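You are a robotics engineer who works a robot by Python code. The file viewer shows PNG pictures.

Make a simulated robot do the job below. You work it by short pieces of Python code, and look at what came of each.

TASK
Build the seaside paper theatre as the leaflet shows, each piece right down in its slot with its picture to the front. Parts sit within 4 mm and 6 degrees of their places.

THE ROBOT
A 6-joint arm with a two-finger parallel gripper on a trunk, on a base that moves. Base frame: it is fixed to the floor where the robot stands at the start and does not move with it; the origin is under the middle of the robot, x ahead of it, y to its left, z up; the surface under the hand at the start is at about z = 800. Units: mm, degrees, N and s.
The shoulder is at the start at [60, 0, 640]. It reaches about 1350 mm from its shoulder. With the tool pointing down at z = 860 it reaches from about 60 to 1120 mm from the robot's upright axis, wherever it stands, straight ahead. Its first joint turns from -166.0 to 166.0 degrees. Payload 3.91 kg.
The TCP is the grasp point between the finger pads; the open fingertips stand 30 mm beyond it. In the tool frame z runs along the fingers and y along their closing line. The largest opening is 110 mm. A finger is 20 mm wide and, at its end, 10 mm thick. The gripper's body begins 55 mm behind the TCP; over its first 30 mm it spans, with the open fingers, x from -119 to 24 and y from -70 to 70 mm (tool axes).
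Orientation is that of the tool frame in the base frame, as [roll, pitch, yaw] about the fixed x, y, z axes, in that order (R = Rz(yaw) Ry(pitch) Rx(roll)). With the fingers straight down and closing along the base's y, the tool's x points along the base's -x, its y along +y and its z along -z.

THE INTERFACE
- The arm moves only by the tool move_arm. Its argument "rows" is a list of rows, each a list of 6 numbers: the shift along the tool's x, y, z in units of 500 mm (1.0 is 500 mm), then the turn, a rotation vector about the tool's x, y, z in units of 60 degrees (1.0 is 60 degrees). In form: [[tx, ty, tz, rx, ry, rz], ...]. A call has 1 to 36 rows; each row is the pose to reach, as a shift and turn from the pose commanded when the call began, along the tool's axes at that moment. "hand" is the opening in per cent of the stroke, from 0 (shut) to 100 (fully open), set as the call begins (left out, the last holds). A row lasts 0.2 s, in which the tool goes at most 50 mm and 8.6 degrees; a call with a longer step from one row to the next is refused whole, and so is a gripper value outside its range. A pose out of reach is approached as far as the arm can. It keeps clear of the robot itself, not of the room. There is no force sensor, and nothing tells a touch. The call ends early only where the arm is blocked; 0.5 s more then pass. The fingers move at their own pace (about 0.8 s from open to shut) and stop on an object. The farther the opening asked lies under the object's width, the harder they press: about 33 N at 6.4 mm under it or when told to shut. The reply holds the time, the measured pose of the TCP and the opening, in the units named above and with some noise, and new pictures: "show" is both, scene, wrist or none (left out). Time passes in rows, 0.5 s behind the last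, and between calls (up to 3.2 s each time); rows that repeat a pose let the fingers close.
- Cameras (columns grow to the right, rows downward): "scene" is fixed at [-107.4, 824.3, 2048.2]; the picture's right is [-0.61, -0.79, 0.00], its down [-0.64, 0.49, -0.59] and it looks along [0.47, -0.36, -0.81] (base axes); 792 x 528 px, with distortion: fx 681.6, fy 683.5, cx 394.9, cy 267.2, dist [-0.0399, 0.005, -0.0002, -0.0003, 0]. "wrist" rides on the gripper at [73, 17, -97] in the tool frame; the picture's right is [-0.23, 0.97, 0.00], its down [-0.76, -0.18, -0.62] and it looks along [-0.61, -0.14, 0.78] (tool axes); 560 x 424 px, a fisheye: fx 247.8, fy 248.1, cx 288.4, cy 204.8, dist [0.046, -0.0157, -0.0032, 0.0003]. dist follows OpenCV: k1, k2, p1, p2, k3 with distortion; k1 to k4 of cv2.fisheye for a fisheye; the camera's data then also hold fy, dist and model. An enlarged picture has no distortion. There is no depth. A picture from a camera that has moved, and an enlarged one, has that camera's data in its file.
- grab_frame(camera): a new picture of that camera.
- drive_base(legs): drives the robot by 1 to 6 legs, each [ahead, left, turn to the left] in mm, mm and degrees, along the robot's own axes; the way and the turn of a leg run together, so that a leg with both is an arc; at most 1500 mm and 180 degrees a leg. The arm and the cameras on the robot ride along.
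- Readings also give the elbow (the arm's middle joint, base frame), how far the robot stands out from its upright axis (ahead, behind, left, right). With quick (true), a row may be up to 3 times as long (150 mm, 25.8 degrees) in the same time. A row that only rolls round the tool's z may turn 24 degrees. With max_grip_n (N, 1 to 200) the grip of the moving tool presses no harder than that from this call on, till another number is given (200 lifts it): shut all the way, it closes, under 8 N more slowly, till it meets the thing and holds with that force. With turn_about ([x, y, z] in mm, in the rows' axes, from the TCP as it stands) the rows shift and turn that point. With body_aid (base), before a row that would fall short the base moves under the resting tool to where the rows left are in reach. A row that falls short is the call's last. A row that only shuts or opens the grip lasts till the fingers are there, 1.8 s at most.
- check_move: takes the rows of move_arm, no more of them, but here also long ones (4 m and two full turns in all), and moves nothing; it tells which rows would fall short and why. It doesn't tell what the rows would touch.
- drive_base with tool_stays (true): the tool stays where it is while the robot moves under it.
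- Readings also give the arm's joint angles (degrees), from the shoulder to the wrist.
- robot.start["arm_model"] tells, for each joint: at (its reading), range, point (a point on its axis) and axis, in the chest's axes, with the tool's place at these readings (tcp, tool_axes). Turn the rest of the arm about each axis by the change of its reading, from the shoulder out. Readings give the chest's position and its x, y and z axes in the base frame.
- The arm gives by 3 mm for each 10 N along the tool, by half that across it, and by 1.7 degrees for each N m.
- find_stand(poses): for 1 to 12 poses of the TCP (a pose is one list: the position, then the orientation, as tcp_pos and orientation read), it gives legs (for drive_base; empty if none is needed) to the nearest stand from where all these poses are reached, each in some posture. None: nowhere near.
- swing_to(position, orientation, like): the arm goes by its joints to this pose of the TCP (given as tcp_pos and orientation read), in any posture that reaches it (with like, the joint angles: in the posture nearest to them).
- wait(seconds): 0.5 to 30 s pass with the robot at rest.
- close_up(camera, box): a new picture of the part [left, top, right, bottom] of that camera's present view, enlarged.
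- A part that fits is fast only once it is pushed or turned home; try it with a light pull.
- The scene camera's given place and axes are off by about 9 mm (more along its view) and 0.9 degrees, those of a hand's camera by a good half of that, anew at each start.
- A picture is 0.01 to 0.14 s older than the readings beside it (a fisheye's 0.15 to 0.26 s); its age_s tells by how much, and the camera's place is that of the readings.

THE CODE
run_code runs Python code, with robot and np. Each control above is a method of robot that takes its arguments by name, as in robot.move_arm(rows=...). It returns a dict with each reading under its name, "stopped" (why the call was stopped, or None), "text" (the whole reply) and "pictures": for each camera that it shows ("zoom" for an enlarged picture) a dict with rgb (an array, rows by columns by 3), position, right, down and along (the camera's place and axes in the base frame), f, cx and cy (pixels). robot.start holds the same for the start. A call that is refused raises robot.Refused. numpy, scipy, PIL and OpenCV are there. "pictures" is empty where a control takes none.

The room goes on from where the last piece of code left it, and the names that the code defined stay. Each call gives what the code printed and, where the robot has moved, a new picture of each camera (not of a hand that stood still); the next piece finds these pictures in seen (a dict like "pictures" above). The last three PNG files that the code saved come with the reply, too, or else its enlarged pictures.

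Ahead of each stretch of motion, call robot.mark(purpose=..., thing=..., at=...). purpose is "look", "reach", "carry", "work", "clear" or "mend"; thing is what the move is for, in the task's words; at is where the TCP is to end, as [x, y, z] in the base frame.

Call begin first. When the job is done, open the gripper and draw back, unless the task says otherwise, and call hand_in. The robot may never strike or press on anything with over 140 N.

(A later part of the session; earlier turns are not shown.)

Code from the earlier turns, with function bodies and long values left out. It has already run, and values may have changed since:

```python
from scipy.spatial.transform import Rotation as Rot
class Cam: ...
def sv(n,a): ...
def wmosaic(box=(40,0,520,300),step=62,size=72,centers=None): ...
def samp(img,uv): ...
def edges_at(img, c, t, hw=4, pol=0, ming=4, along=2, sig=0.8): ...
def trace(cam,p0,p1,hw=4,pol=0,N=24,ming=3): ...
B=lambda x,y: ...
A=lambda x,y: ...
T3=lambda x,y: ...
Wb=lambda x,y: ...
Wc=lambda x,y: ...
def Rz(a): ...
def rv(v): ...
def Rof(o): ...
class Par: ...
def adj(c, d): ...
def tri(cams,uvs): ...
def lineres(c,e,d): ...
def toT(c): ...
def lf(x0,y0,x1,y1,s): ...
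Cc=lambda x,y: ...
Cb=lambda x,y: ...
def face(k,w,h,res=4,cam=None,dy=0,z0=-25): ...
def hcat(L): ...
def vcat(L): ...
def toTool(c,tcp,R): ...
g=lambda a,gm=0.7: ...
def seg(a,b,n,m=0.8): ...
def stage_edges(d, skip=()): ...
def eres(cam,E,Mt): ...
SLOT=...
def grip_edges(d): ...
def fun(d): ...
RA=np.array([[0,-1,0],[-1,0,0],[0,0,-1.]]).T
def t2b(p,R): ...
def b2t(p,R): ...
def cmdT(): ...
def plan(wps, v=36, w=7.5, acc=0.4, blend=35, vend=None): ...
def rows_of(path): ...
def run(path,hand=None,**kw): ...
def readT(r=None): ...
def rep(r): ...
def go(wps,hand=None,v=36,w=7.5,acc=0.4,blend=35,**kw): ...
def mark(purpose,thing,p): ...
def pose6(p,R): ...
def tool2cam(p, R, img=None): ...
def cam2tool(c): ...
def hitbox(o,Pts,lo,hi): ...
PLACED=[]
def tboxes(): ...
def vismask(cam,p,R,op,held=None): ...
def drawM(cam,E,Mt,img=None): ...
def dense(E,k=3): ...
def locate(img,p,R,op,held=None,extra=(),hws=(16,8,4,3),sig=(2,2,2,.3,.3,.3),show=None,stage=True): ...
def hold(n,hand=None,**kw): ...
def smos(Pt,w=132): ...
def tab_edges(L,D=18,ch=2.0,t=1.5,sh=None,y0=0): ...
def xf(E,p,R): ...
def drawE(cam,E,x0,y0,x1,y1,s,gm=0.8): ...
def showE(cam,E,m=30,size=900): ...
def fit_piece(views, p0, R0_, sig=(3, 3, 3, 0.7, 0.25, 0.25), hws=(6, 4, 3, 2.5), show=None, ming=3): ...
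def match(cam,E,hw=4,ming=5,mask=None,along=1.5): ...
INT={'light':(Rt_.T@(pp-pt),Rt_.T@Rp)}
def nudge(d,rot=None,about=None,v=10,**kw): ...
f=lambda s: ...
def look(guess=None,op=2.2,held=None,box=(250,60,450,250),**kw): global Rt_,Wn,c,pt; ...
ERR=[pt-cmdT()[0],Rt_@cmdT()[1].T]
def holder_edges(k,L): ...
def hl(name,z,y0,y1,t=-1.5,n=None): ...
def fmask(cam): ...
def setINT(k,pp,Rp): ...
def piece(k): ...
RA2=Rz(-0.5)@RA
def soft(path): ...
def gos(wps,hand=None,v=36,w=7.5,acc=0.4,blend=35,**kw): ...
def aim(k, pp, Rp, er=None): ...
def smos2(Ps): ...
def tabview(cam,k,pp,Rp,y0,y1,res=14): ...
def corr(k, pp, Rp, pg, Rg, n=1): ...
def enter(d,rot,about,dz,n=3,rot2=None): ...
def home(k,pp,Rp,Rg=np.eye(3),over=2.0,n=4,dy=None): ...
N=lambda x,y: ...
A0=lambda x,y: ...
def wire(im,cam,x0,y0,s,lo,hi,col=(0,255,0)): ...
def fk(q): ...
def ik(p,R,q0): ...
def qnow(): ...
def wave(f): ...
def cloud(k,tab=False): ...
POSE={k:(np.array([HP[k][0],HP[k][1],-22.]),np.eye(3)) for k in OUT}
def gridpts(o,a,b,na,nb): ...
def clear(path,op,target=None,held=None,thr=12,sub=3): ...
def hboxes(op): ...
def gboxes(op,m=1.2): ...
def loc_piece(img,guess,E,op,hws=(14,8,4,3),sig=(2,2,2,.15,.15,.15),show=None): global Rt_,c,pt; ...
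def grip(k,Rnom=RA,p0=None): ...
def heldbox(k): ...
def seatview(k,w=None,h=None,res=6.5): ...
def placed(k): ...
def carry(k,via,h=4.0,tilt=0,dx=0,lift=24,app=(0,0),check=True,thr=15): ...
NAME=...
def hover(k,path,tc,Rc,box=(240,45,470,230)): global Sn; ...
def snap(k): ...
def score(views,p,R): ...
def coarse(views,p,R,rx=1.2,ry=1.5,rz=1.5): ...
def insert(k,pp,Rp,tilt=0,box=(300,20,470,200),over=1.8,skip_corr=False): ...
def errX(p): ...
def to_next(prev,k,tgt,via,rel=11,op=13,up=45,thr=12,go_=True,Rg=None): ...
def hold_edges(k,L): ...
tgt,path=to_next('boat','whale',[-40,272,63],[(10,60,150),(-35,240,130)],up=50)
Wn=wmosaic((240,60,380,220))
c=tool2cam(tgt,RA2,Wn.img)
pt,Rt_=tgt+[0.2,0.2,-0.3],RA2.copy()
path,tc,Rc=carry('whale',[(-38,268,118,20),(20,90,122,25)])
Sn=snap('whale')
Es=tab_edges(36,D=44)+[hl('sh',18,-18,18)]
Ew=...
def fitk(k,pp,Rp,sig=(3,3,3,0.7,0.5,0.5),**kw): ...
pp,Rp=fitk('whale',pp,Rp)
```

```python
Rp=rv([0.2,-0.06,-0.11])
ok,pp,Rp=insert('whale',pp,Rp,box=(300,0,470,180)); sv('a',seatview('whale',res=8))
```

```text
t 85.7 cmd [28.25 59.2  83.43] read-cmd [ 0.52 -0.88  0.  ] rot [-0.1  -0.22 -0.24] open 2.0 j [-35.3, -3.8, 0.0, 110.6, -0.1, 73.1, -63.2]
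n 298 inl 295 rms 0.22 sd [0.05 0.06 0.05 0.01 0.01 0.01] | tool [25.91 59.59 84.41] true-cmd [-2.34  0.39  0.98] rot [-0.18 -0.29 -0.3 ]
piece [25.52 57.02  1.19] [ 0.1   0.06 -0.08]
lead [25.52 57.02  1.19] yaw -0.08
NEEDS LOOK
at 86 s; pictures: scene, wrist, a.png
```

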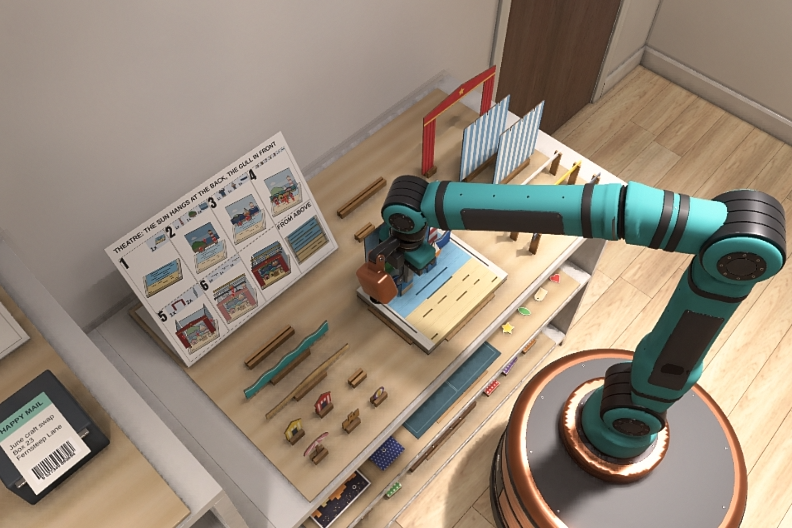

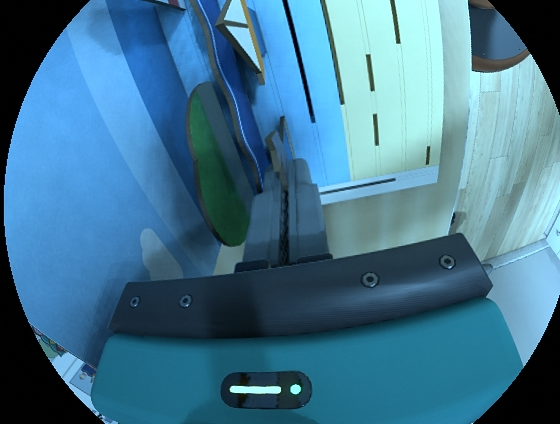

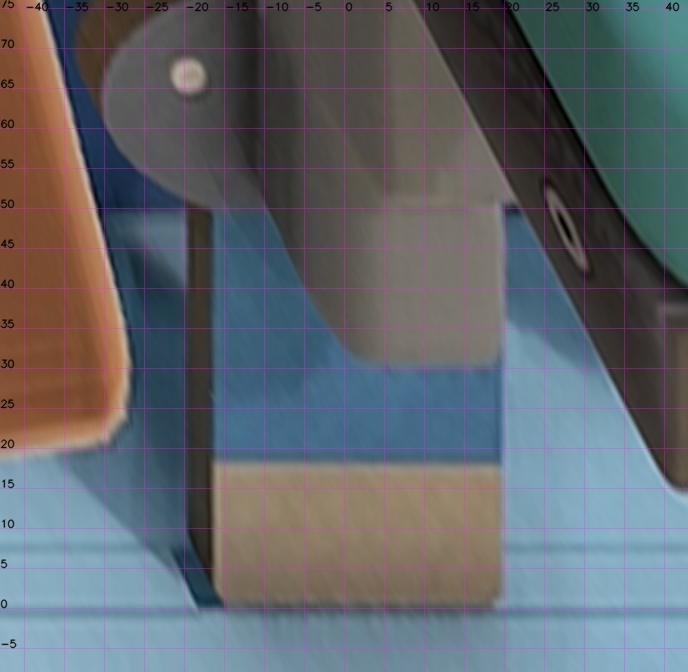

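```python
def insert(k,pp,Rp,tilt=0,box=(300,20,470,200),over=1.8,skip_corr=False,lim=0.6):
    x,y,L=SLOT[k]; h=L/2-2; setINT(k,pp,Rp); drop=h*np.radians(abs(tilt))
    if not skip_corr:
        lean=Rot.from_matrix(Rp).as_rotvec(degrees=True)
        corr(k,pp,Rp,[x,y,1.0+drop],rv([tilt if tilt else (lean[0] if abs(lean[0])<0.7 else 0),lean[1] if abs(lean[1])<0.6 else 0,0]),n=2)
        look(held=heldbox(k),box=box); pp,Rp=piece(k)
    lead=pp+Rp@[0,-h,0] if tilt else pp; yaw=Rot.from_matrix(Rp).as_rotvec(degrees=True)[2]; print('lead',lead,'yaw',round(yaw,2))
    if abs(lead[0]-x)>lim: print('NEEDS LOOK'); return False,pp,Rp
    top=max((pp+Rp@[0,s*h,0])[2] for s in(1,-1)); dz=top+3.0
    enter([x-lead[0],y-pp[1]],[0,0,-yaw if abs(yaw)*h>3 else 0],lead,dz,4 if dz<6.5 else 5)
    look(held=heldbox(k),box=box); pp,Rp=piece(k)
    top=max((pp+Rp@[0,s*h,0])[2] for s in(1,-1))
    if top>-1.6: print('NOT IN',top); return False,pp,Rp
    mark('work',NAME[k],cmdT()[0]-[0,0,14]); home(k,pp,Rp,Rg=np.eye(3) if tilt else Rp,over=over,n=4)
    look(guess=(np.array([x,y,-18])-INT[k][1].T@INT[k][0],INT[k][1].T),held=heldbox(k),box=box); pp,Rp=piece(k)
    return True,pp,Rp
ok,pp,Rp=insert('whale',pp,Rp,box=(300,0,470,180),skip_corr=True); sv('a',seatview('whale',res=8))
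```

```text
lead [25.52 57.02  1.19] yaw -0.08
t 87.3 cmd [28.73 60.19 79.21] read-cmd [-0.22 -0.31 -0.38] rot [-0.1  -0.22 -0.24] open 2.0 j [-35.4, -3.6, 0.0, 110.9, -0.1, 72.6, -63.2]
n 291 inl 288 rms 0.24 sd [0.05 0.05 0.05 0.01 0.01 0.01] | tool [26.34 60.57 79.66] true-cmd [-2.39  0.38  0.44] rot [-0.17 -0.27 -0.3 ]
piece [25.92 58.   -3.56] [ 0.11  0.07 -0.09]
t 88.6 cmd [28.73 60.19 62.98] read-cmd [-0.32  0.32  0.96] rot [-0.1  -0.12 -0.24] open 2.0 j [-35.4, -3.2, 0.0, 112.0, 0.0, 71.2, -63.2]
n 258 inl 255 rms 0.25 sd [0.05 0.05 0.05 0.01 0.02 0.01] | tool [26.54 61.21 65.63] true-cmd [-2.19  1.02  2.66] rot [-0.16 -0.24 -0.28]
piece [ 26.08  58.66 -17.59] [ 0.12  0.11 -0.07]
at 89 s; pictures: scene, wrist, a.png
```

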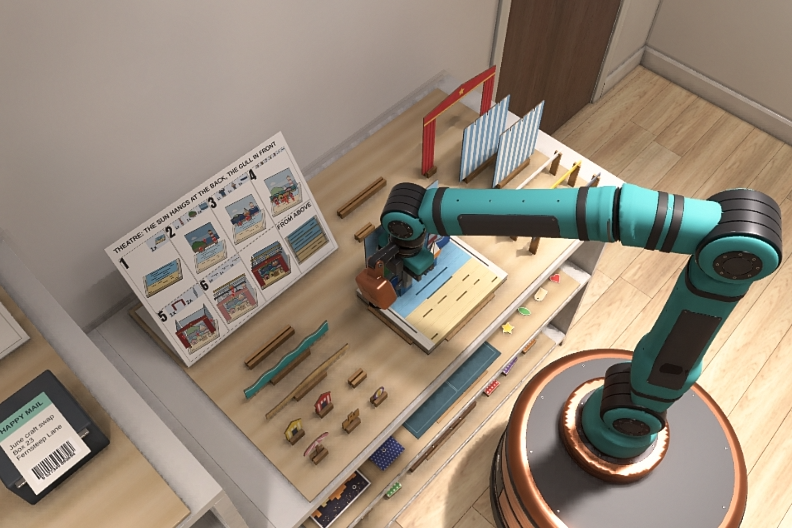

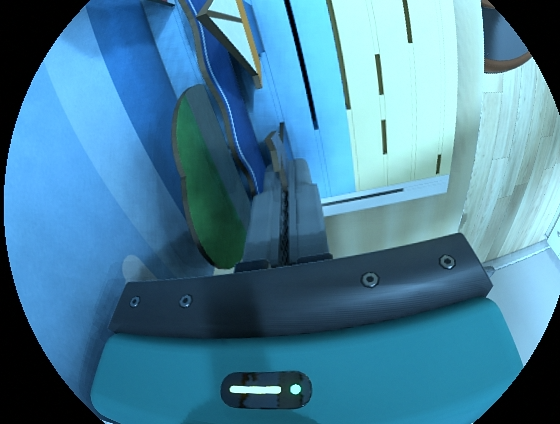

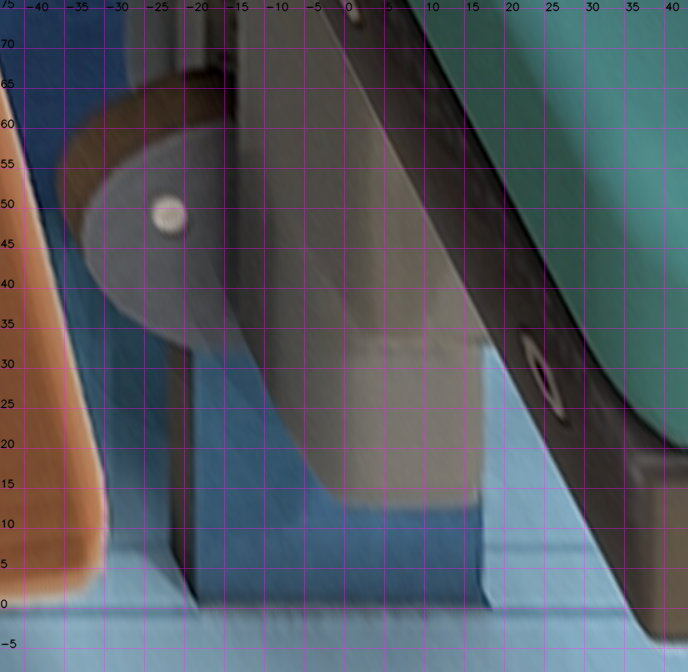

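```python
def errX(p): return np.array([-1.85-0.003*(p[1]+74),0.9+0.002*(p[0]-70),0.5])
tgt,path=to_next('whale','green',[80,355,47.5],[(24,130,115),(None,None,110)],up=42)
Wn=wmosaic((220,10,380,200)); c=tool2cam(tgt,RA2,Wn.img)
Eg=[hl('sh',18,-100,-52)]+hold_edges('green',100)
sv('a',showE(c,xf(Eg,*POSE['green'])+holder_edges('green',100),m=100,size=1100))
```

```text
rows 17 clear {('rail', 'back'): (9.6, 1), ('tip-1', 'blue'): (4.0, 0), ('tip1', 'whale'): (4.1, 0), ('fin1', 'whale'): (4.5, 0), ('tip-1', 'whale'): (4.9, 1), ('fin-1', 'whale'): (5.3, 0)} | j range [-54.  -4.  84.  -0.  71. -64.] [-35.  18. 112.   0.  80. -45.]
t 89.2 cmd [28.73 60.19 62.98] read-cmd [0.55 0.69 0.26] rot [-0.2  -0.02 -0.24] open 12.2 j [-35.4, -3.1, 0.0, 112.1, 0.0, 71.0, -63.2]
t 93.1 cmd [ 83.14 354.08  47.  ] read-cmd [ 0.66 -1.24 -0.77] rot [-0.1   0.2   0.02] open 12.2 j [-53.5, 17.5, 0.0, 88.5, 0.0, 73.9, -45.0]
at 93 s; pictures: scene, wrist, a.png
```

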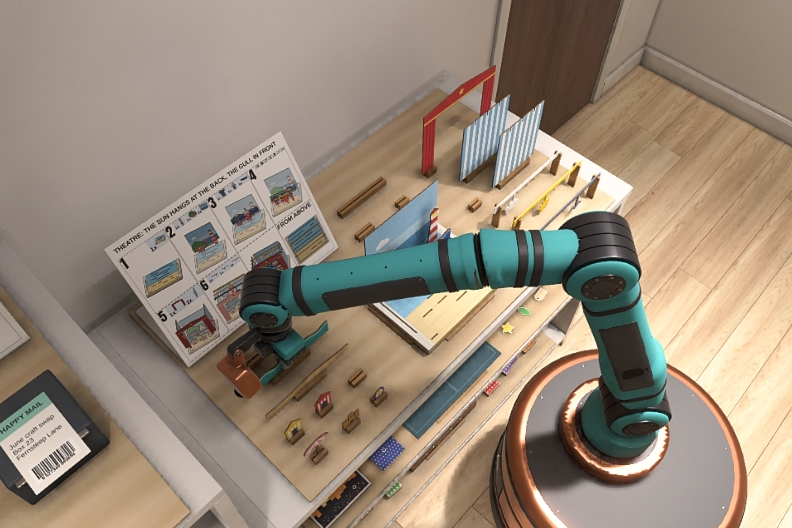

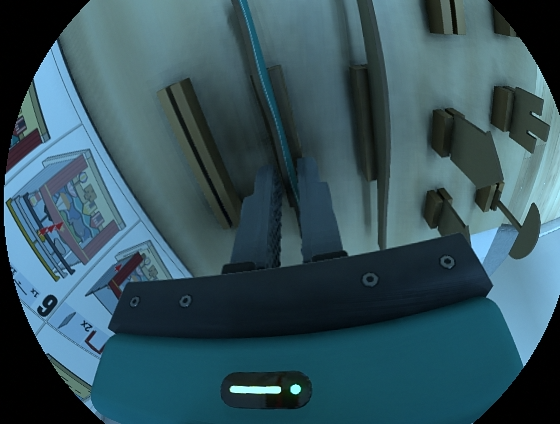

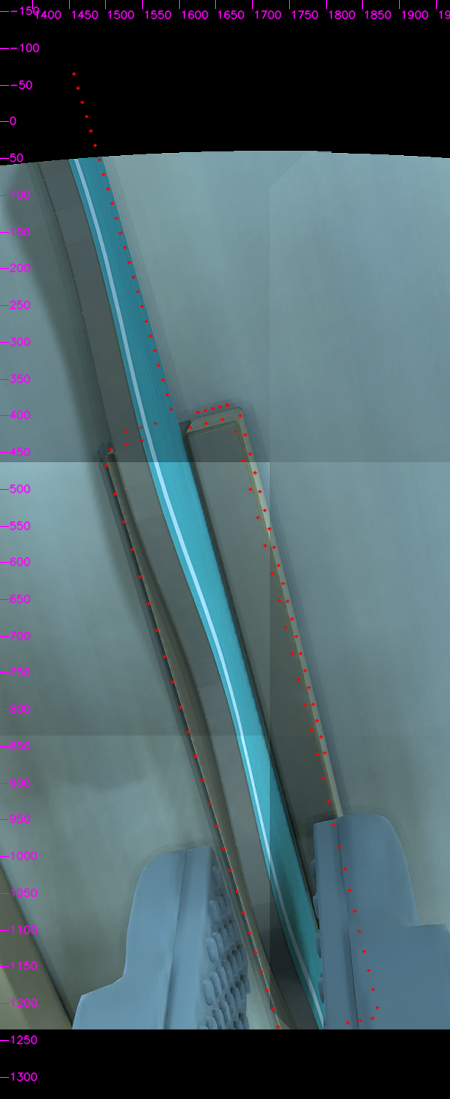

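```python
pt,Rt_=tgt+[0.2,-0.5,-0.3],RA2.copy()
grip('green')
path,tc,Rc=carry('green',[(81,350,108,20),(-2,265,110,40),(0,None,110,25)],tilt=1.2,h=4.5)
```

```text
t 93.8 cmd [ 83.14 354.08  47.  ] read-cmd [ 1.07 -1.2  -1.67] rot [-0.1   0.1   0.12] open 1.8 j [-53.6, 17.5, 0.0, 88.5, -0.1, 73.9, -45.0]
in tool [ 9.5   0.12 69.2 ]
[ 6.42  7.28 73.38]
rows 20 clear {('tip-1', 'whale'): (9.8, 16), ('tip-1', 'boat'): (9.2, 19), ('fin-1', 'whale'): (5.9, 19), ('fin-1', 'boat'): (9.8, 19)} | j range [-54.  -8.  85.  -0.  72. -69.] [-31.  18. 115.   1.  79. -45.]
at 94 s; pictures: scene, wrist
```

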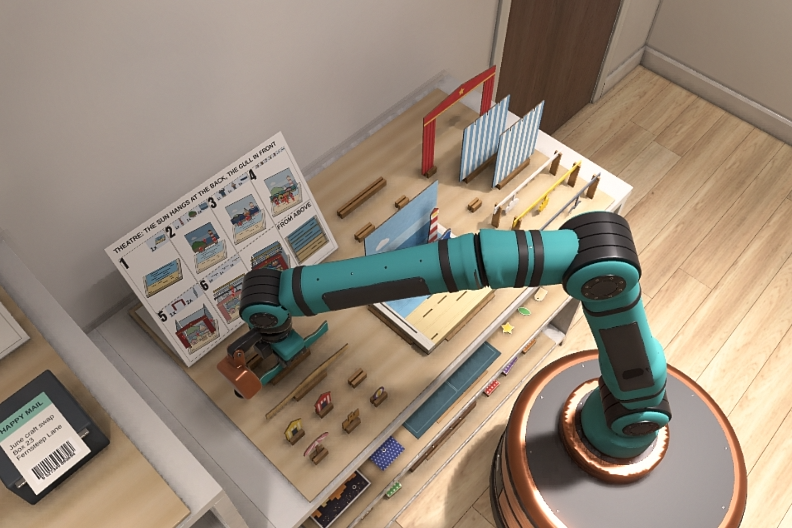

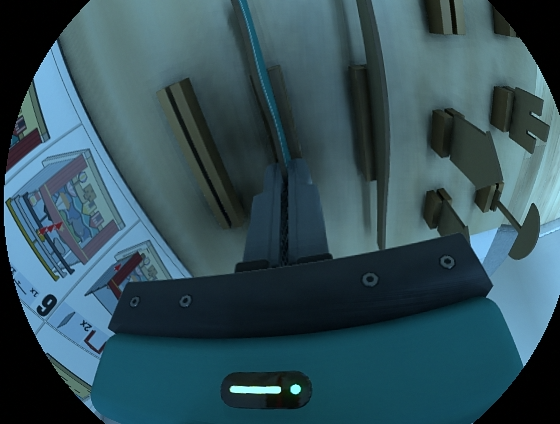

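```python
pp,Rp=hover('green',path+[path[-1]],tc,Rc,box=(230,0,470,220)); Sn=snap('green')
Es=tab_edges(100)+[hl('sh',18,-108,108),('eL',)+seg([-1.5,108,18],[-1.5,108,45],10,2)+(None,),('eR',)+seg([-1.5,-108,18],[-1.5,-108,45],10,2)+(None,)]
Ew=[hl('bot',0,-48,20),hl('sh',18,-90,20),('vR',)+seg([-1.5,-50,2],[-1.5,-50,18],6,1.5)+(None,)]
pp,Rp=fitk('green',pp,Rp)
print('corners',pp+Rp@[0,-48,0],pp+Rp@[0,48,0]); sv('b',vcat([tabview(c,'green',pp,Rp,-35,75)]))
```

```text
t 98.0 cmd [ 6.42  7.28 73.38] read-cmd [ 0.05 -0.41  0.55] rot [-0.1   0.07 -0.02] open 1.8 j [-30.6, -7.6, 0.0, 115.4, 1.3, 71.8, -68.4]
n 292 inl 287 rms 0.28 sd [0.06 0.05 0.03 0.01 0.02 0.01] | tool [ 4.31  7.3  74.53] true-cmd [-2.1   0.02  1.14] rot [-0.04 -0.19 -0.16]
piece [ 4.07 -0.67  5.14] [ 1.26 -0.07 -0.06]
coarse [-0.2  0.6  0.5]
   bot:13 -0.16/0.04 sh:11 -0.26/0.23 eL:10 0.28/0.05 eR:10 0.40/0.04
   bot:32 -0.14/0.28 sh:44 0.07/0.19 vR:6 -0.54/0.23
piece [ 3.81 -0.16  6.51] rot [ 1.28  0.27 -0.21] sd [0.01 0.04 0.08 0.06 0.03 0.01]
in tool [ 8.96  0.39 67.84] [0.02 0.22 0.3 ]
corners [  3.63 -48.15   5.44] [ 3.99 47.83  7.58]
at 98 s; pictures: scene, wrist, a.png, b.png
```

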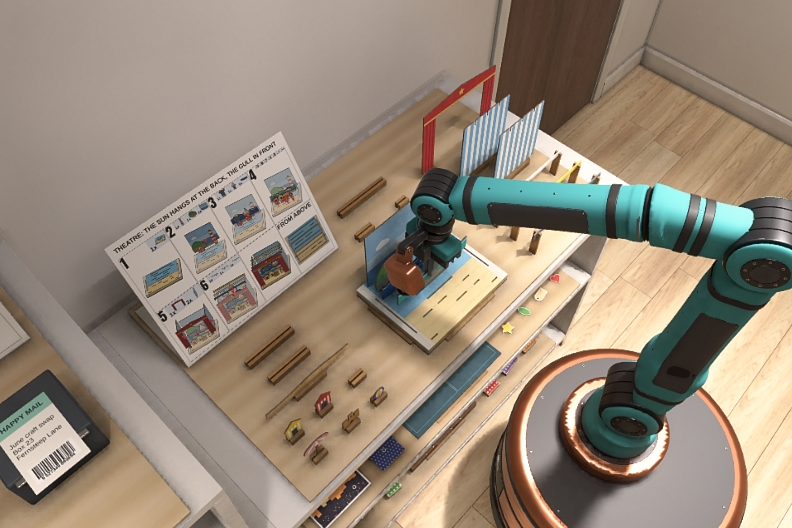

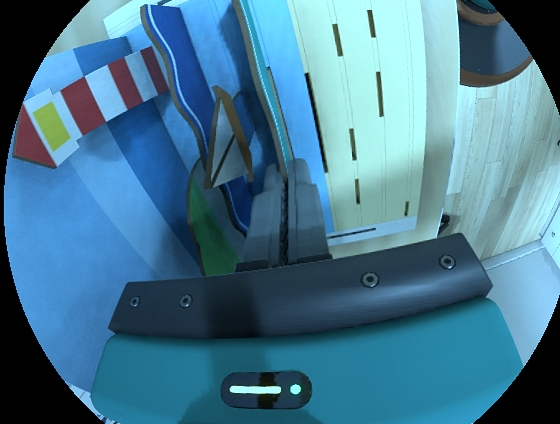

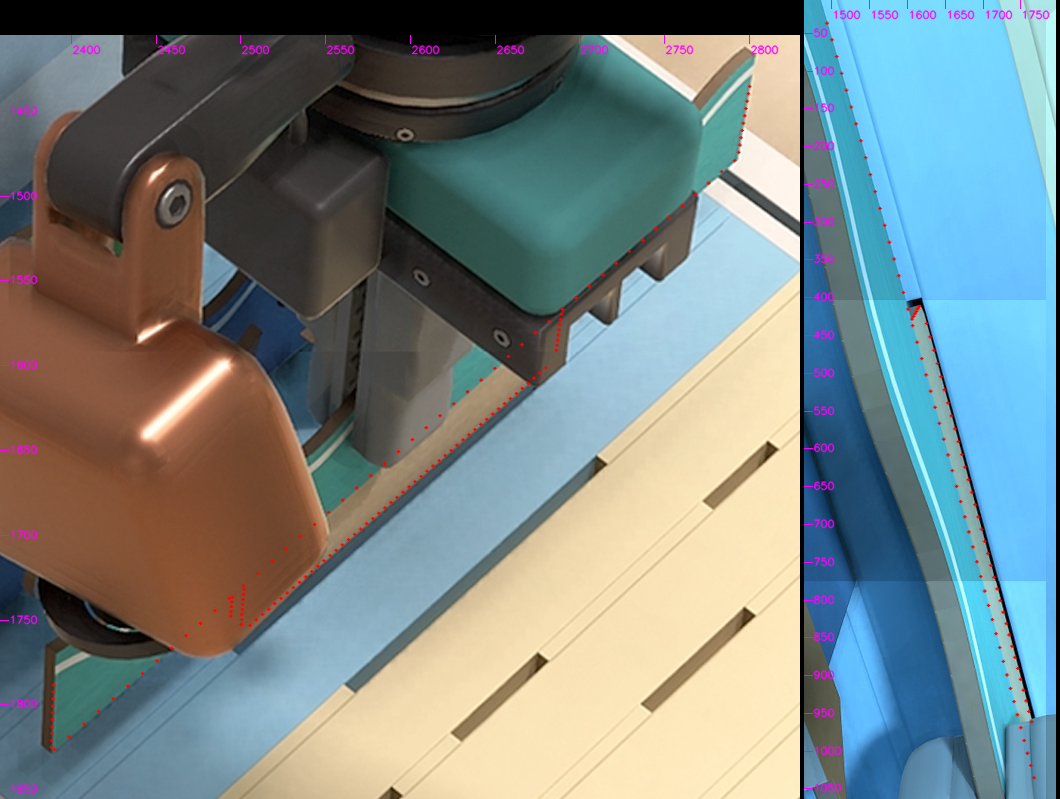

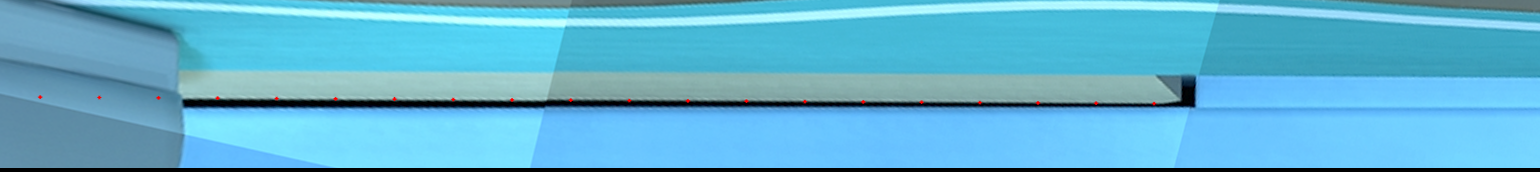

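```python
ok,pp,Rp=insert('green',pp,Rp,tilt=1.2,box=(300,0,470,220),over=1.6); sv('a',seatview('green'))
```

```text
t 98.9 cmd [ 6.58  7.54 68.87] read-cmd [ 0.4  -0.65 -0.93] rot [-0.02  0.07 -0.23] open 1.8 j [-30.6, -7.5, 0.0, 115.8, 1.3, 71.4, -68.3]
n 290 inl 286 rms 0.3 sd [0.06 0.05 0.03 0.01 0.02 0.02] | tool [ 4.34  7.27 70.66] true-cmd [-2.24 -0.27  1.79] rot [ 0.06 -0.2  -0.38]
piece [ 3.84 -0.17  2.64] [ 1.3   0.25 -0.22]
lead [  3.65 -48.16   1.55] yaw -0.22
t 100.6 cmd [ 6.71  7.71 62.14] read-cmd [-0.46 -0.3  -0.31] rot [-0.02  0.17 -0.05] open 1.8 j [-30.6, -7.2, 0.0, 116.2, 1.3, 70.8, -68.8]
n 268 inl 265 rms 0.29 sd [0.06 0.05 0.03 0.01 0.02 0.02] | tool [ 4.61  7.99 63.4 ] true-cmd [-2.1   0.28  1.26] rot [-0.05 -0.06 -0.15]
piece [ 4.02  0.42 -4.6 ] [1.19 0.4  0.24]
t 102.2 cmd [ 6.71  8.71 46.97] read-cmd [-0.29 -1.52  2.86] rot [-0.13 -0.03  0.04] open 1.8 j [-31.2, -6.7, 0.0, 117.2, 0.0, 69.7, -68.0]
n 217 inl 216 rms 0.3 sd [0.06 0.06 0.04 0.02 0.02 0.02] | tool [ 4.43  8.64 50.47] true-cmd [-2.27 -0.06  3.5 ] rot [-0.09 -0.28  0.  ]
piece [  4.12  -0.4  -17.36] [-0.05  0.18  0.38]
at 102 s; pictures: scene, wrist, a.png
```

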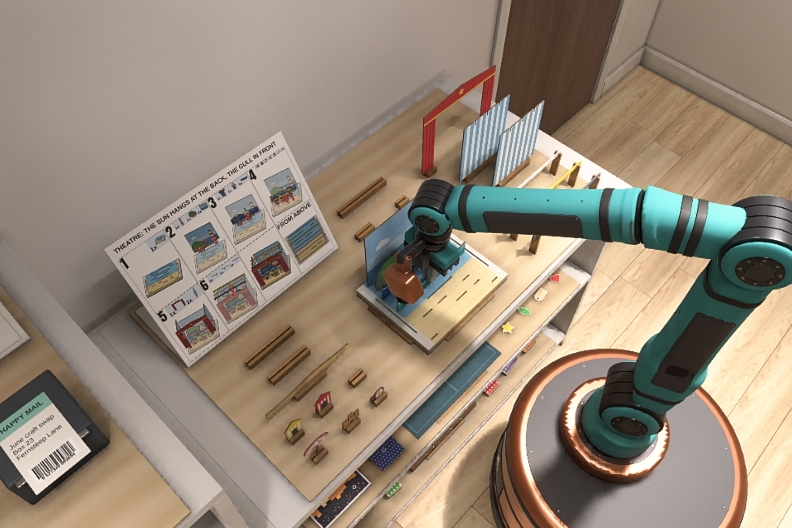

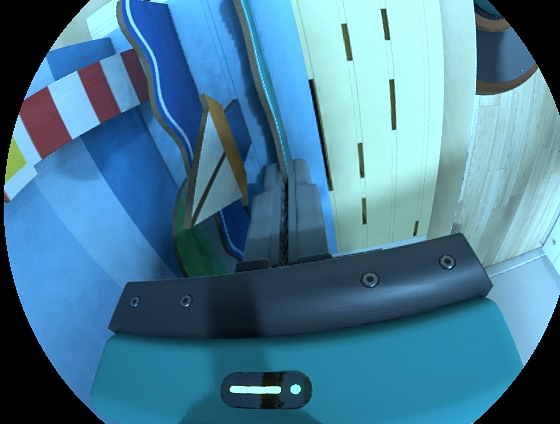

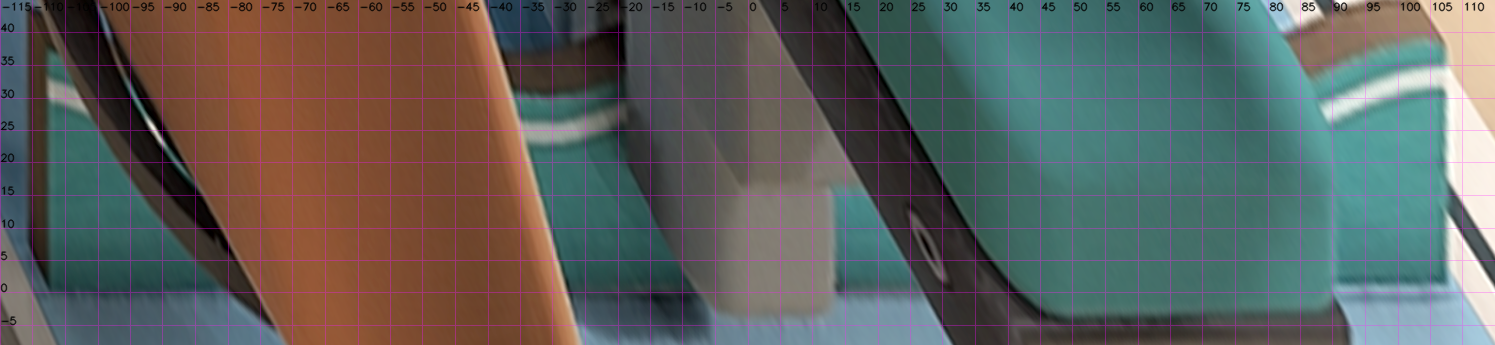

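```python
tgt,path=to_next('green','sand',[20,357,34],[(-2,130,105),(None,None,90)],rel=8,up=45)
Wn=wmosaic((220,10,380,200)); c=tool2cam(tgt,RA2,Wn.img)
Eg=[hl('sh',18,-100,-42)]+hold_edges('sand',80)
sv('a',showE(c,xf(Eg,*POSE['sand'])+holder_edges('sand',80),m=100,size=1100))
```

```text
rows 19 clear {('tip1', 'green'): (2.3, 0), ('fin1', 'green'): (10.4, 0), ('tip-1', 'green'): (3.3, 0), ('fin-1', 'green'): (10.8, 0), ('tip-1', 'whale'): (5.8, 2), ('fin-1', 'whale'): (1.4, 0), ('tip-1', 'boat'): (5.4, 0), ('fin-1', 'boat'): (0.4, 0)} | j range [-57.  -7.  91.  -0.  70. -68.] [-31.  14. 117.   0.  77. -42.]
t 102.7 cmd [ 6.71  8.71 46.97] read-cmd [ 0.2  -1.6  -0.34] rot [-0.13  0.17  0.04] open 9.6 j [-31.1, -6.6, 0.0, 117.3, 0.0, 69.6, -67.9]
t 106.8 cmd [ 23.14 356.2   33.5 ] read-cmd [-0.34  0.2  -0.47] rot [-0.2   0.    0.12] open 9.6 j [-57.1, 14.1, 0.0, 94.7, -0.2, 71.2, -41.4]
at 107 s; pictures: scene, wrist, a.png
```

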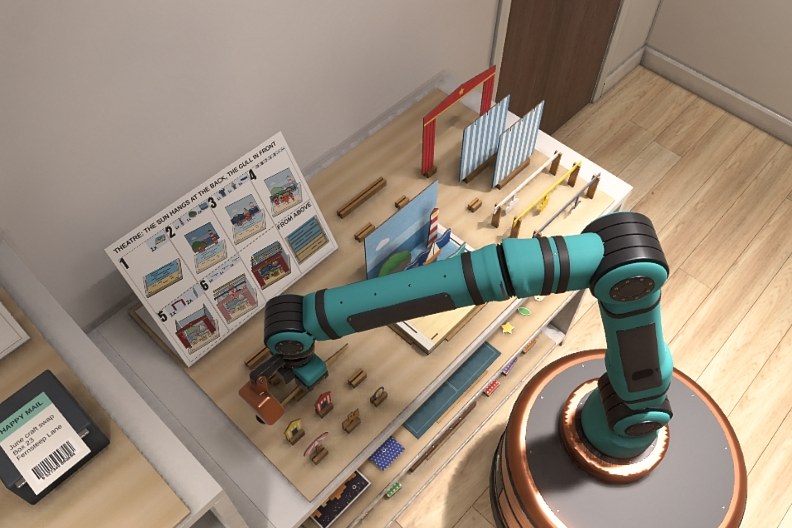

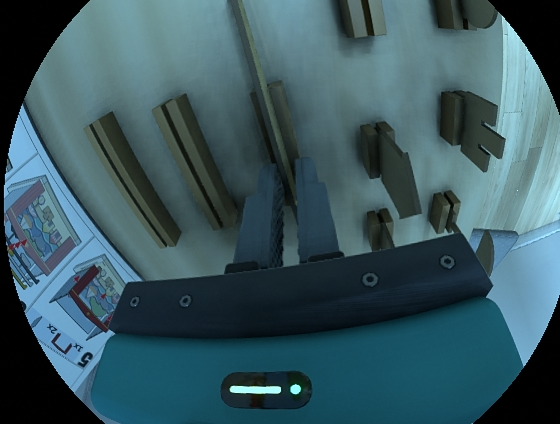

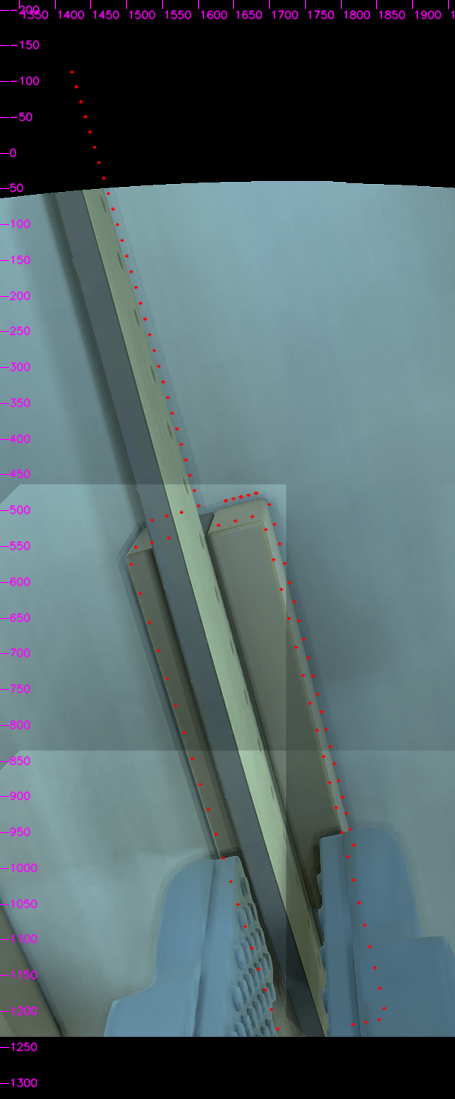

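```python
pt,Rt_=tgt+[-0.5,-1.0,-0.3],RA2.copy()
grip('sand')
path,tc,Rc=carry('sand',[(22,345,92,20),(-20,245,96,40),(-20,None,92,25)],tilt=1.2,h=3.5)
```

```text
t 107.3 cmd [ 23.14 356.2   33.5 ] read-cmd [ 0.17  0.22 -0.37] rot [-0.3   0.1   0.22] open 1.7 j [-57.0, 14.1, 0.0, 94.6, -0.2, 71.3, -41.5]
in tool [11.    0.11 55.7 ]
[-17.6    9.1   58.92]
rows 19 clear {('tip-1', 'green'): (11.2, 18)} | j range [-57. -10.  92.  -0.  70. -68.] [-32.  14. 119.   1.  76. -42.]
at 107 s; pictures: scene, wrist
```

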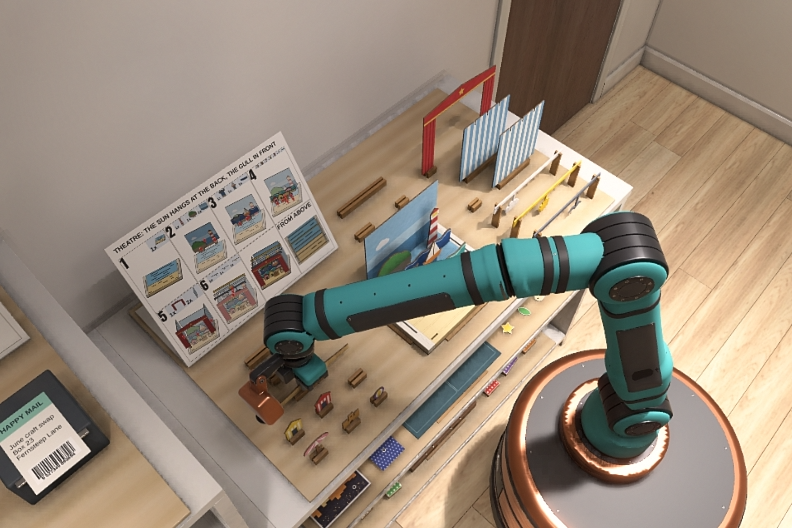

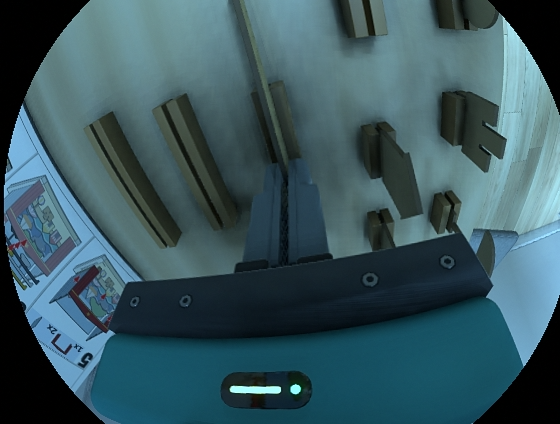

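```python
pp,Rp=hover('sand',path+[path[-1]],tc,Rc,box=(230,0,470,220)); Sn=snap('sand')
Es=tab_edges(80)+[hl('sh',18,-108,108),('eL',)+seg([-1.5,108,18],[-1.5,108,33],6,2)+(None,),('eR',)+seg([-1.5,-108,18],[-1.5,-108,32],6,2)+(None,)]
Ew=[hl('bot',0,-38,20),hl('sh',18,-90,-42),('vR',)+seg([-1.5,-40,2],[-1.5,-40,18],6,1.5)+(None,)]
pp,Rp=fitk('sand',pp,Rp)
print('corners',pp+Rp@[0,-38,0],pp+Rp@[0,38,0]); sv('b',vcat([tabview(c,'sand',pp,Rp,-35,75)]))
```

```text
t 111.6 cmd [-17.6    9.1   58.92] read-cmd [-0.86  0.19 -1.28] rot [0.   0.17 0.08] open 1.7 j [-31.8, -9.3, 0.0, 118.6, 1.4, 70.4, -67.2]
n 194 inl 190 rms 0.23 sd [0.09 0.05 0.04 0.01 0.02 0.02] | tool [-19.74   9.32  59.49] true-cmd [-2.14  0.21  0.57] rot [ 0.06 -0.17 -0.17]
piece [-20.    -0.35   3.54] [ 1.36 -0.06 -0.07]
coarse [-0.2 -0.3  0. ]
   sh:5 -0.27/0.17 eL:6 0.12/0.06 eR:6 0.11/0.02
   bot:25 -0.09/0.46 sh:23 0.06/0.17 vR:5 -0.19/0.18
piece [-20.13  -0.43   3.6 ] rot [ 1.77  0.29 -0.23] sd [0.02 0.05 0.14 0.1  0.05 0.02]
in tool [11.07  0.24 55.64] [0.4  0.24 0.29]
corners [-20.28 -38.41   2.43] [-19.98  37.55   4.77]
at 112 s; pictures: scene, wrist, a.png, b.png
```

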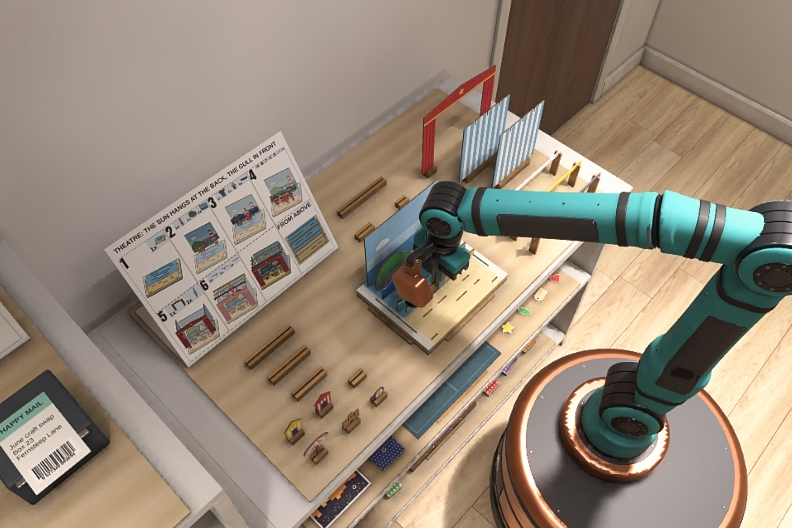

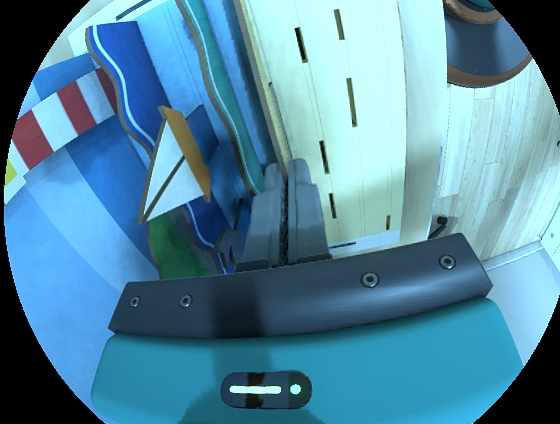

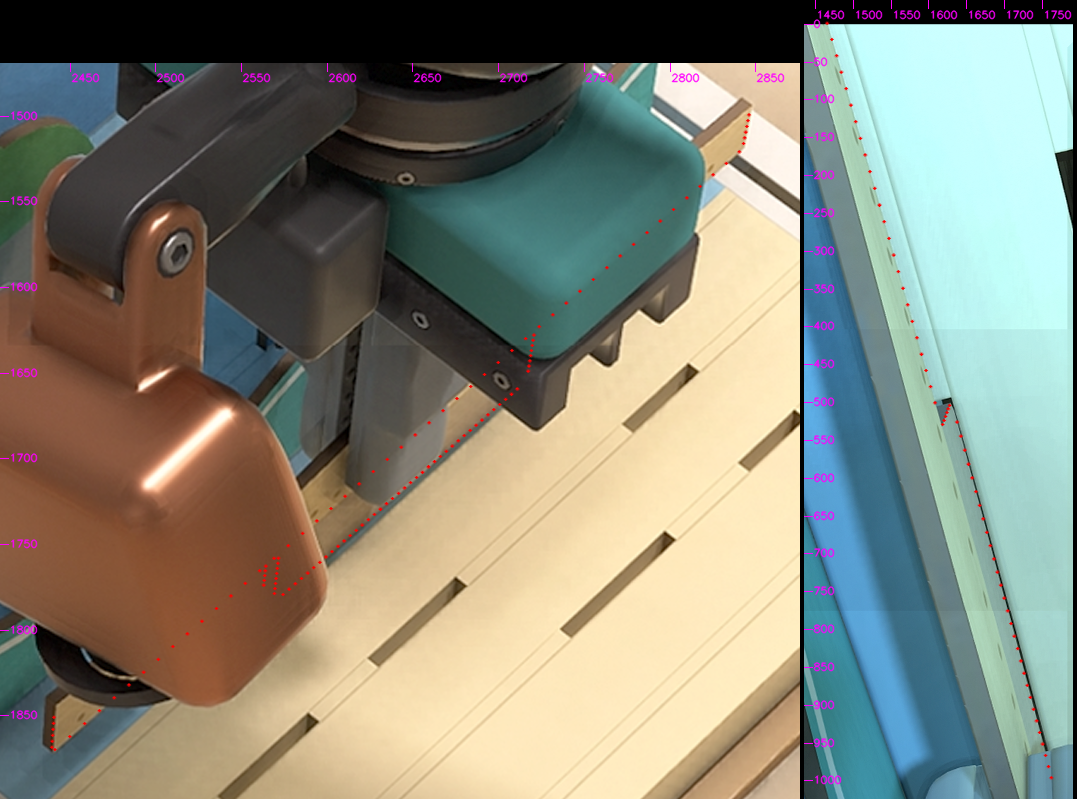

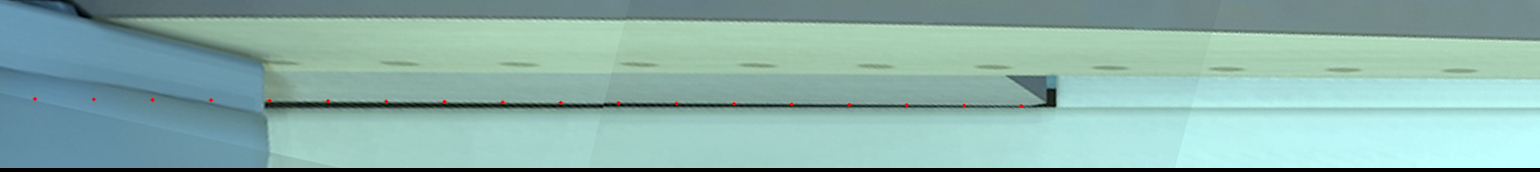

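```python
Rp=rv([1.5,0.2,-0.23])
ok,pp,Rp=insert('sand',pp,Rp,tilt=1.2,box=(300,0,470,220),over=1.5,skip_corr=True); sv('a',seatview('sand'))
```

```text
lead [-20.28 -38.42   2.6 ] yaw -0.23
t 113.3 cmd [-17.51   9.53  51.32] read-cmd [ 0.3  -0.64  0.11] rot [ 0.    0.17 -0.15] open 1.7 j [-31.8, -9.1, 0.0, 119.2, 1.4, 69.6, -67.2]
n 180 inl 179 rms 0.24 sd [0.08 0.05 0.04 0.01 0.02 0.02] | tool [-19.77   9.72  52.69] true-cmd [-2.26  0.18  1.36] rot [ 0.04 -0.27 -0.33]
piece [-20.05  -0.05  -3.2 ] [ 1.47  0.1  -0.16]
t 114.6 cmd [-17.51  11.02  34.76] read-cmd [ 0.21 -0.8   1.48] rot [-0.03 -0.13  0.05] open 1.7 j [-32.6, -8.4, 0.0, 120.2, -0.2, 68.5, -66.2]
n 146 inl 145 rms 0.27 sd [0.07 0.06 0.04 0.02 0.03 0.02] | tool [-19.81  11.13  37.49] true-cmd [-2.3   0.11  2.73] rot [-0.08 -0.26 -0.08]
piece [-20.06  -0.19 -18.1 ] [-0.12  0.12  0.08]
at 115 s; pictures: scene, wrist, a.png
```

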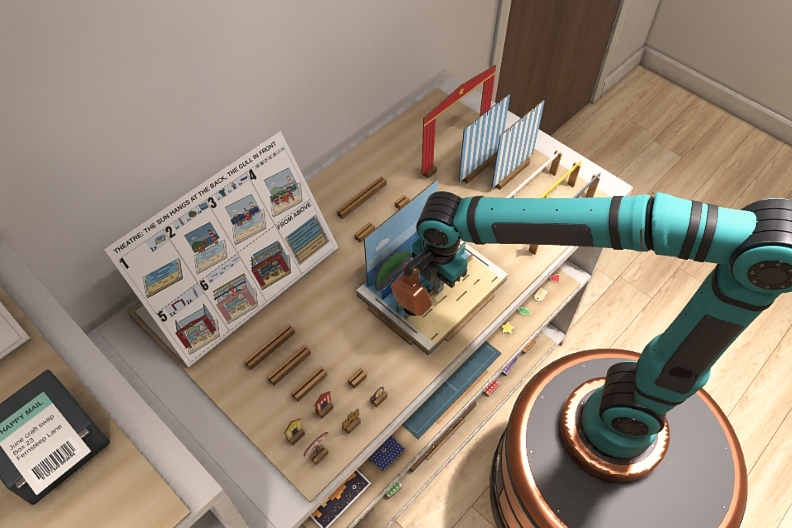

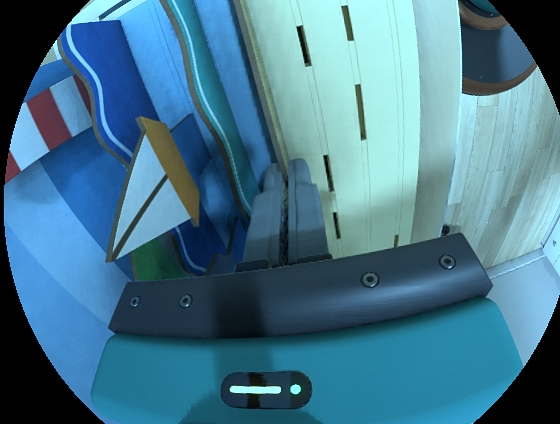

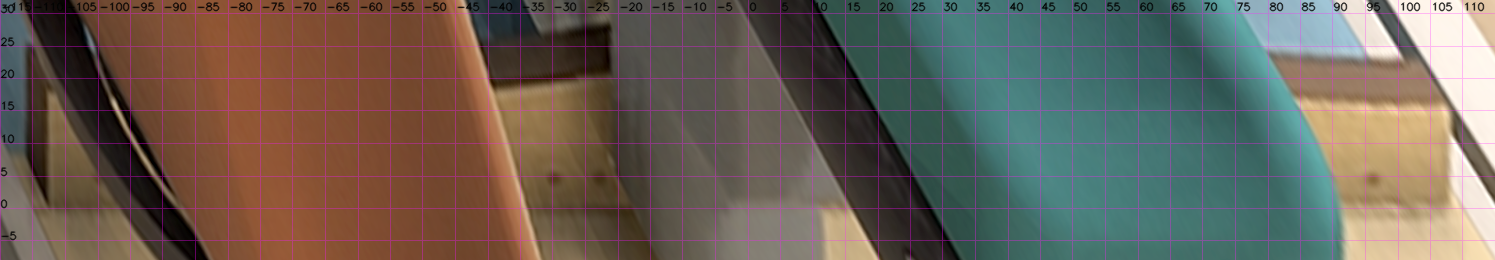

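```python
def errX(p): return np.array([-2.0-0.0033*(p[1]+74),0.35+0.003*(p[0]-0),0.6])
tgt,path=to_next('sand','red',[-40,360,55],[(-24,130,105),(None,None,108)],rel=9,up=45)
def gripview(k,L):
    global Wn,c
    Wn=wmosaic((250,80,360,190)); c=tool2cam(tgt,RA2,Wn.img)
    sv('a',showE(c,xf(hold_edges(k,L),*POSE[k])+holder_edges(k,L),m=120,size=800))
gripview('red',32)
```

```text
rows 19 clear {('tip-1', 'green'): (7.3, 0), ('fin-1', 'green'): (2.3, 0), ('tip1', 'sand'): (3.3, 1), ('tip-1', 'sand'): (3.5, 1), ('rail', 'boat'): (10.3, 0), ('tip1', 'stage'): (7.5, 0), ('tip-1', 'stage'): (7.5, 0)} | j range [-61.  -9.  94.  -0.  69. -67.] [-33.  10. 120.  -0.  77. -38.]
t 115.2 cmd [-17.51  11.02  34.76] read-cmd [-0.31 -0.92  0.68] rot [-0.03  0.07 -0.05] open 9.6 j [-32.6, -8.4, 0.0, 120.3, -0.2, 68.3, -66.2]
t 119.2 cmd [-36.57 359.77  54.4 ] read-cmd [ 0.34  0.39 -0.77] rot [-0.2  -0.1  -0.28] open 9.6 j [-60.9, 10.3, 0.0, 97.4, -0.3, 72.2, -37.3]
at 119 s; pictures: scene, wrist, a.png
```

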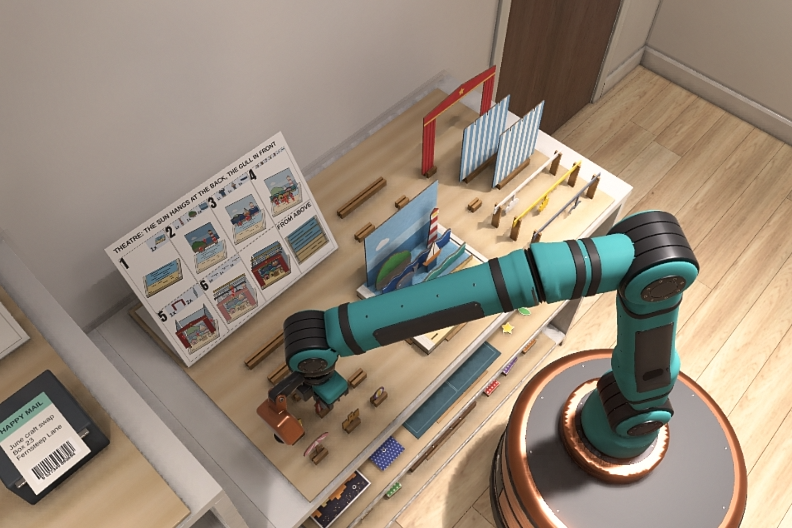

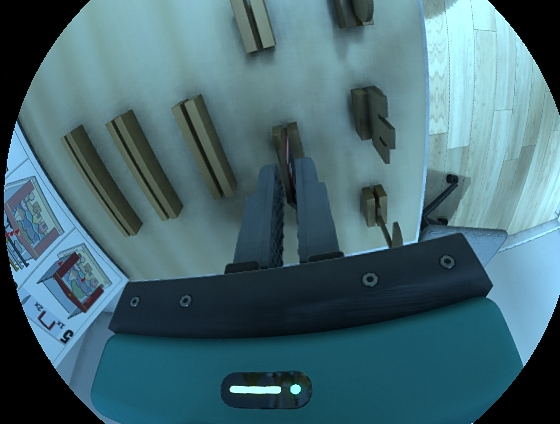

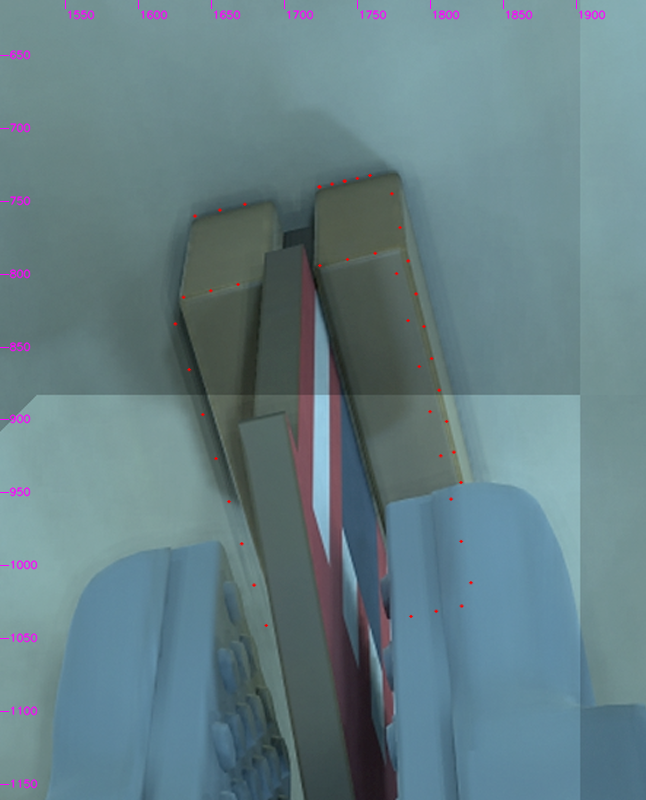

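```python
pt,Rt_=tgt+[0.8,0,-0.3],RA2.copy()
grip('red')
path,tc,Rc=carry('red',[(-38,352,105,20),(None,None,108,25)],h=3.0)
pp,Rp=hover('red',path+[path[-1]],tc,Rc,box=(240,0,470,220)); Sn=snap('red')
def small_edges(L,W_):
    h=L/2
    return (tab_edges(L)+[hl('sh',18,-W_,W_)],
      [hl('bot',0,-h+2,min(h-2,6),n=10),hl('sh',18,-W_,0,n=10),('vR',)+seg([-1.5,-h,2],[-1.5,-h,10],6,1.0)+(None,),('wf',)+seg([-1.5,-W_,18],[-1.5,-W_,40],8,1.5)+(None,),('wb',)+seg([1.5,-W_,18],[1.5,-W_,40],8,1.5)+(None,),('end',)+seg([-1.5,-W_,18],[1.5,-W_,18],4,0.5)+(None,)])
def fmask(cam):
    Bx=hboxes(2.2); Bx.pop('cam'); Bx['copper']=([-119,0,-135],[-68,55,-62]); GB=[(np.array(a)-0.6,np.array(b)+0.6) for a,b in Bx.values()]; TB=tboxes()
    def f(Pts):
        ok=np.ones(len(Pts),bool); o=Rt_.T@(cam.pos-pt); Q=(Pts-pt)@Rt_
        for lo,hi in GB: ok&=~hitbox(o,Q,lo,hi)
        for lo,hi in TB: ok&=~hitbox(cam.pos,Pts,lo,hi)
        return ok
    return f
Es,Ew=small_edges(27,18)
pp,Rp=fitk('red',pp,Rp,sig=(3,3,3,0.4,0.4,0.4))
```

```text
t 119.7 cmd [-36.57 359.77  54.4 ] read-cmd [ 0.24  0.41 -0.97] rot [-0.4   0.1  -0.08] open 2.2 j [-60.9, 10.4, 0.0, 97.4, -0.1, 72.4, -37.4]
in tool [ 0.01  0.2  76.7 ]
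[-41.2   65.79  79.1 ]
rows 17 clear {} | j range [-61.  -9.  95.  -0.  72. -60.] [-40.  10. 116.   0.  77. -38.]
t 123.4 cmd [-41.2   65.79  79.1 ] read-cmd [-0.27 -0.32  0.43] rot [ 0.   -0.12  0.07] open 2.2 j [-39.5, -9.2, 0.0, 116.4, 0.1, 72.9, -59.3]
n 113 inl 113 rms 0.24 sd [0.24 0.1  0.08 0.03 0.06 0.05] | tool [-43.81  65.44  79.95] true-cmd [-2.61 -0.35  0.85] rot [ 0.08 -0.35  0.11]
piece [-43.84  65.67   3.25] [ 0.18 -0.23  0.21]
coarse [-0.1  0.   0.5]
   bot:5 -1.60/0.62 vR:8 0.26/0.08 sh:8 -0.15/0.50
   bot:10 0.18/0.16 sh:10 0.10/0.67 vR:5 -0.10/0.07 wf:7 -0.12/0.13 wb:7 1.92/0.96 end:2 -0.59/0.26
piece [-44.   65.9   4. ] rot [ 0.53 -0.1   0.5 ] sd [0.02 0.07 0.14 0.22 0.07 0.1 ]
in tool [-0.23  0.35 75.95] [0.35 0.02 0.75]
at 123 s; pictures: scene, wrist, a.png
```

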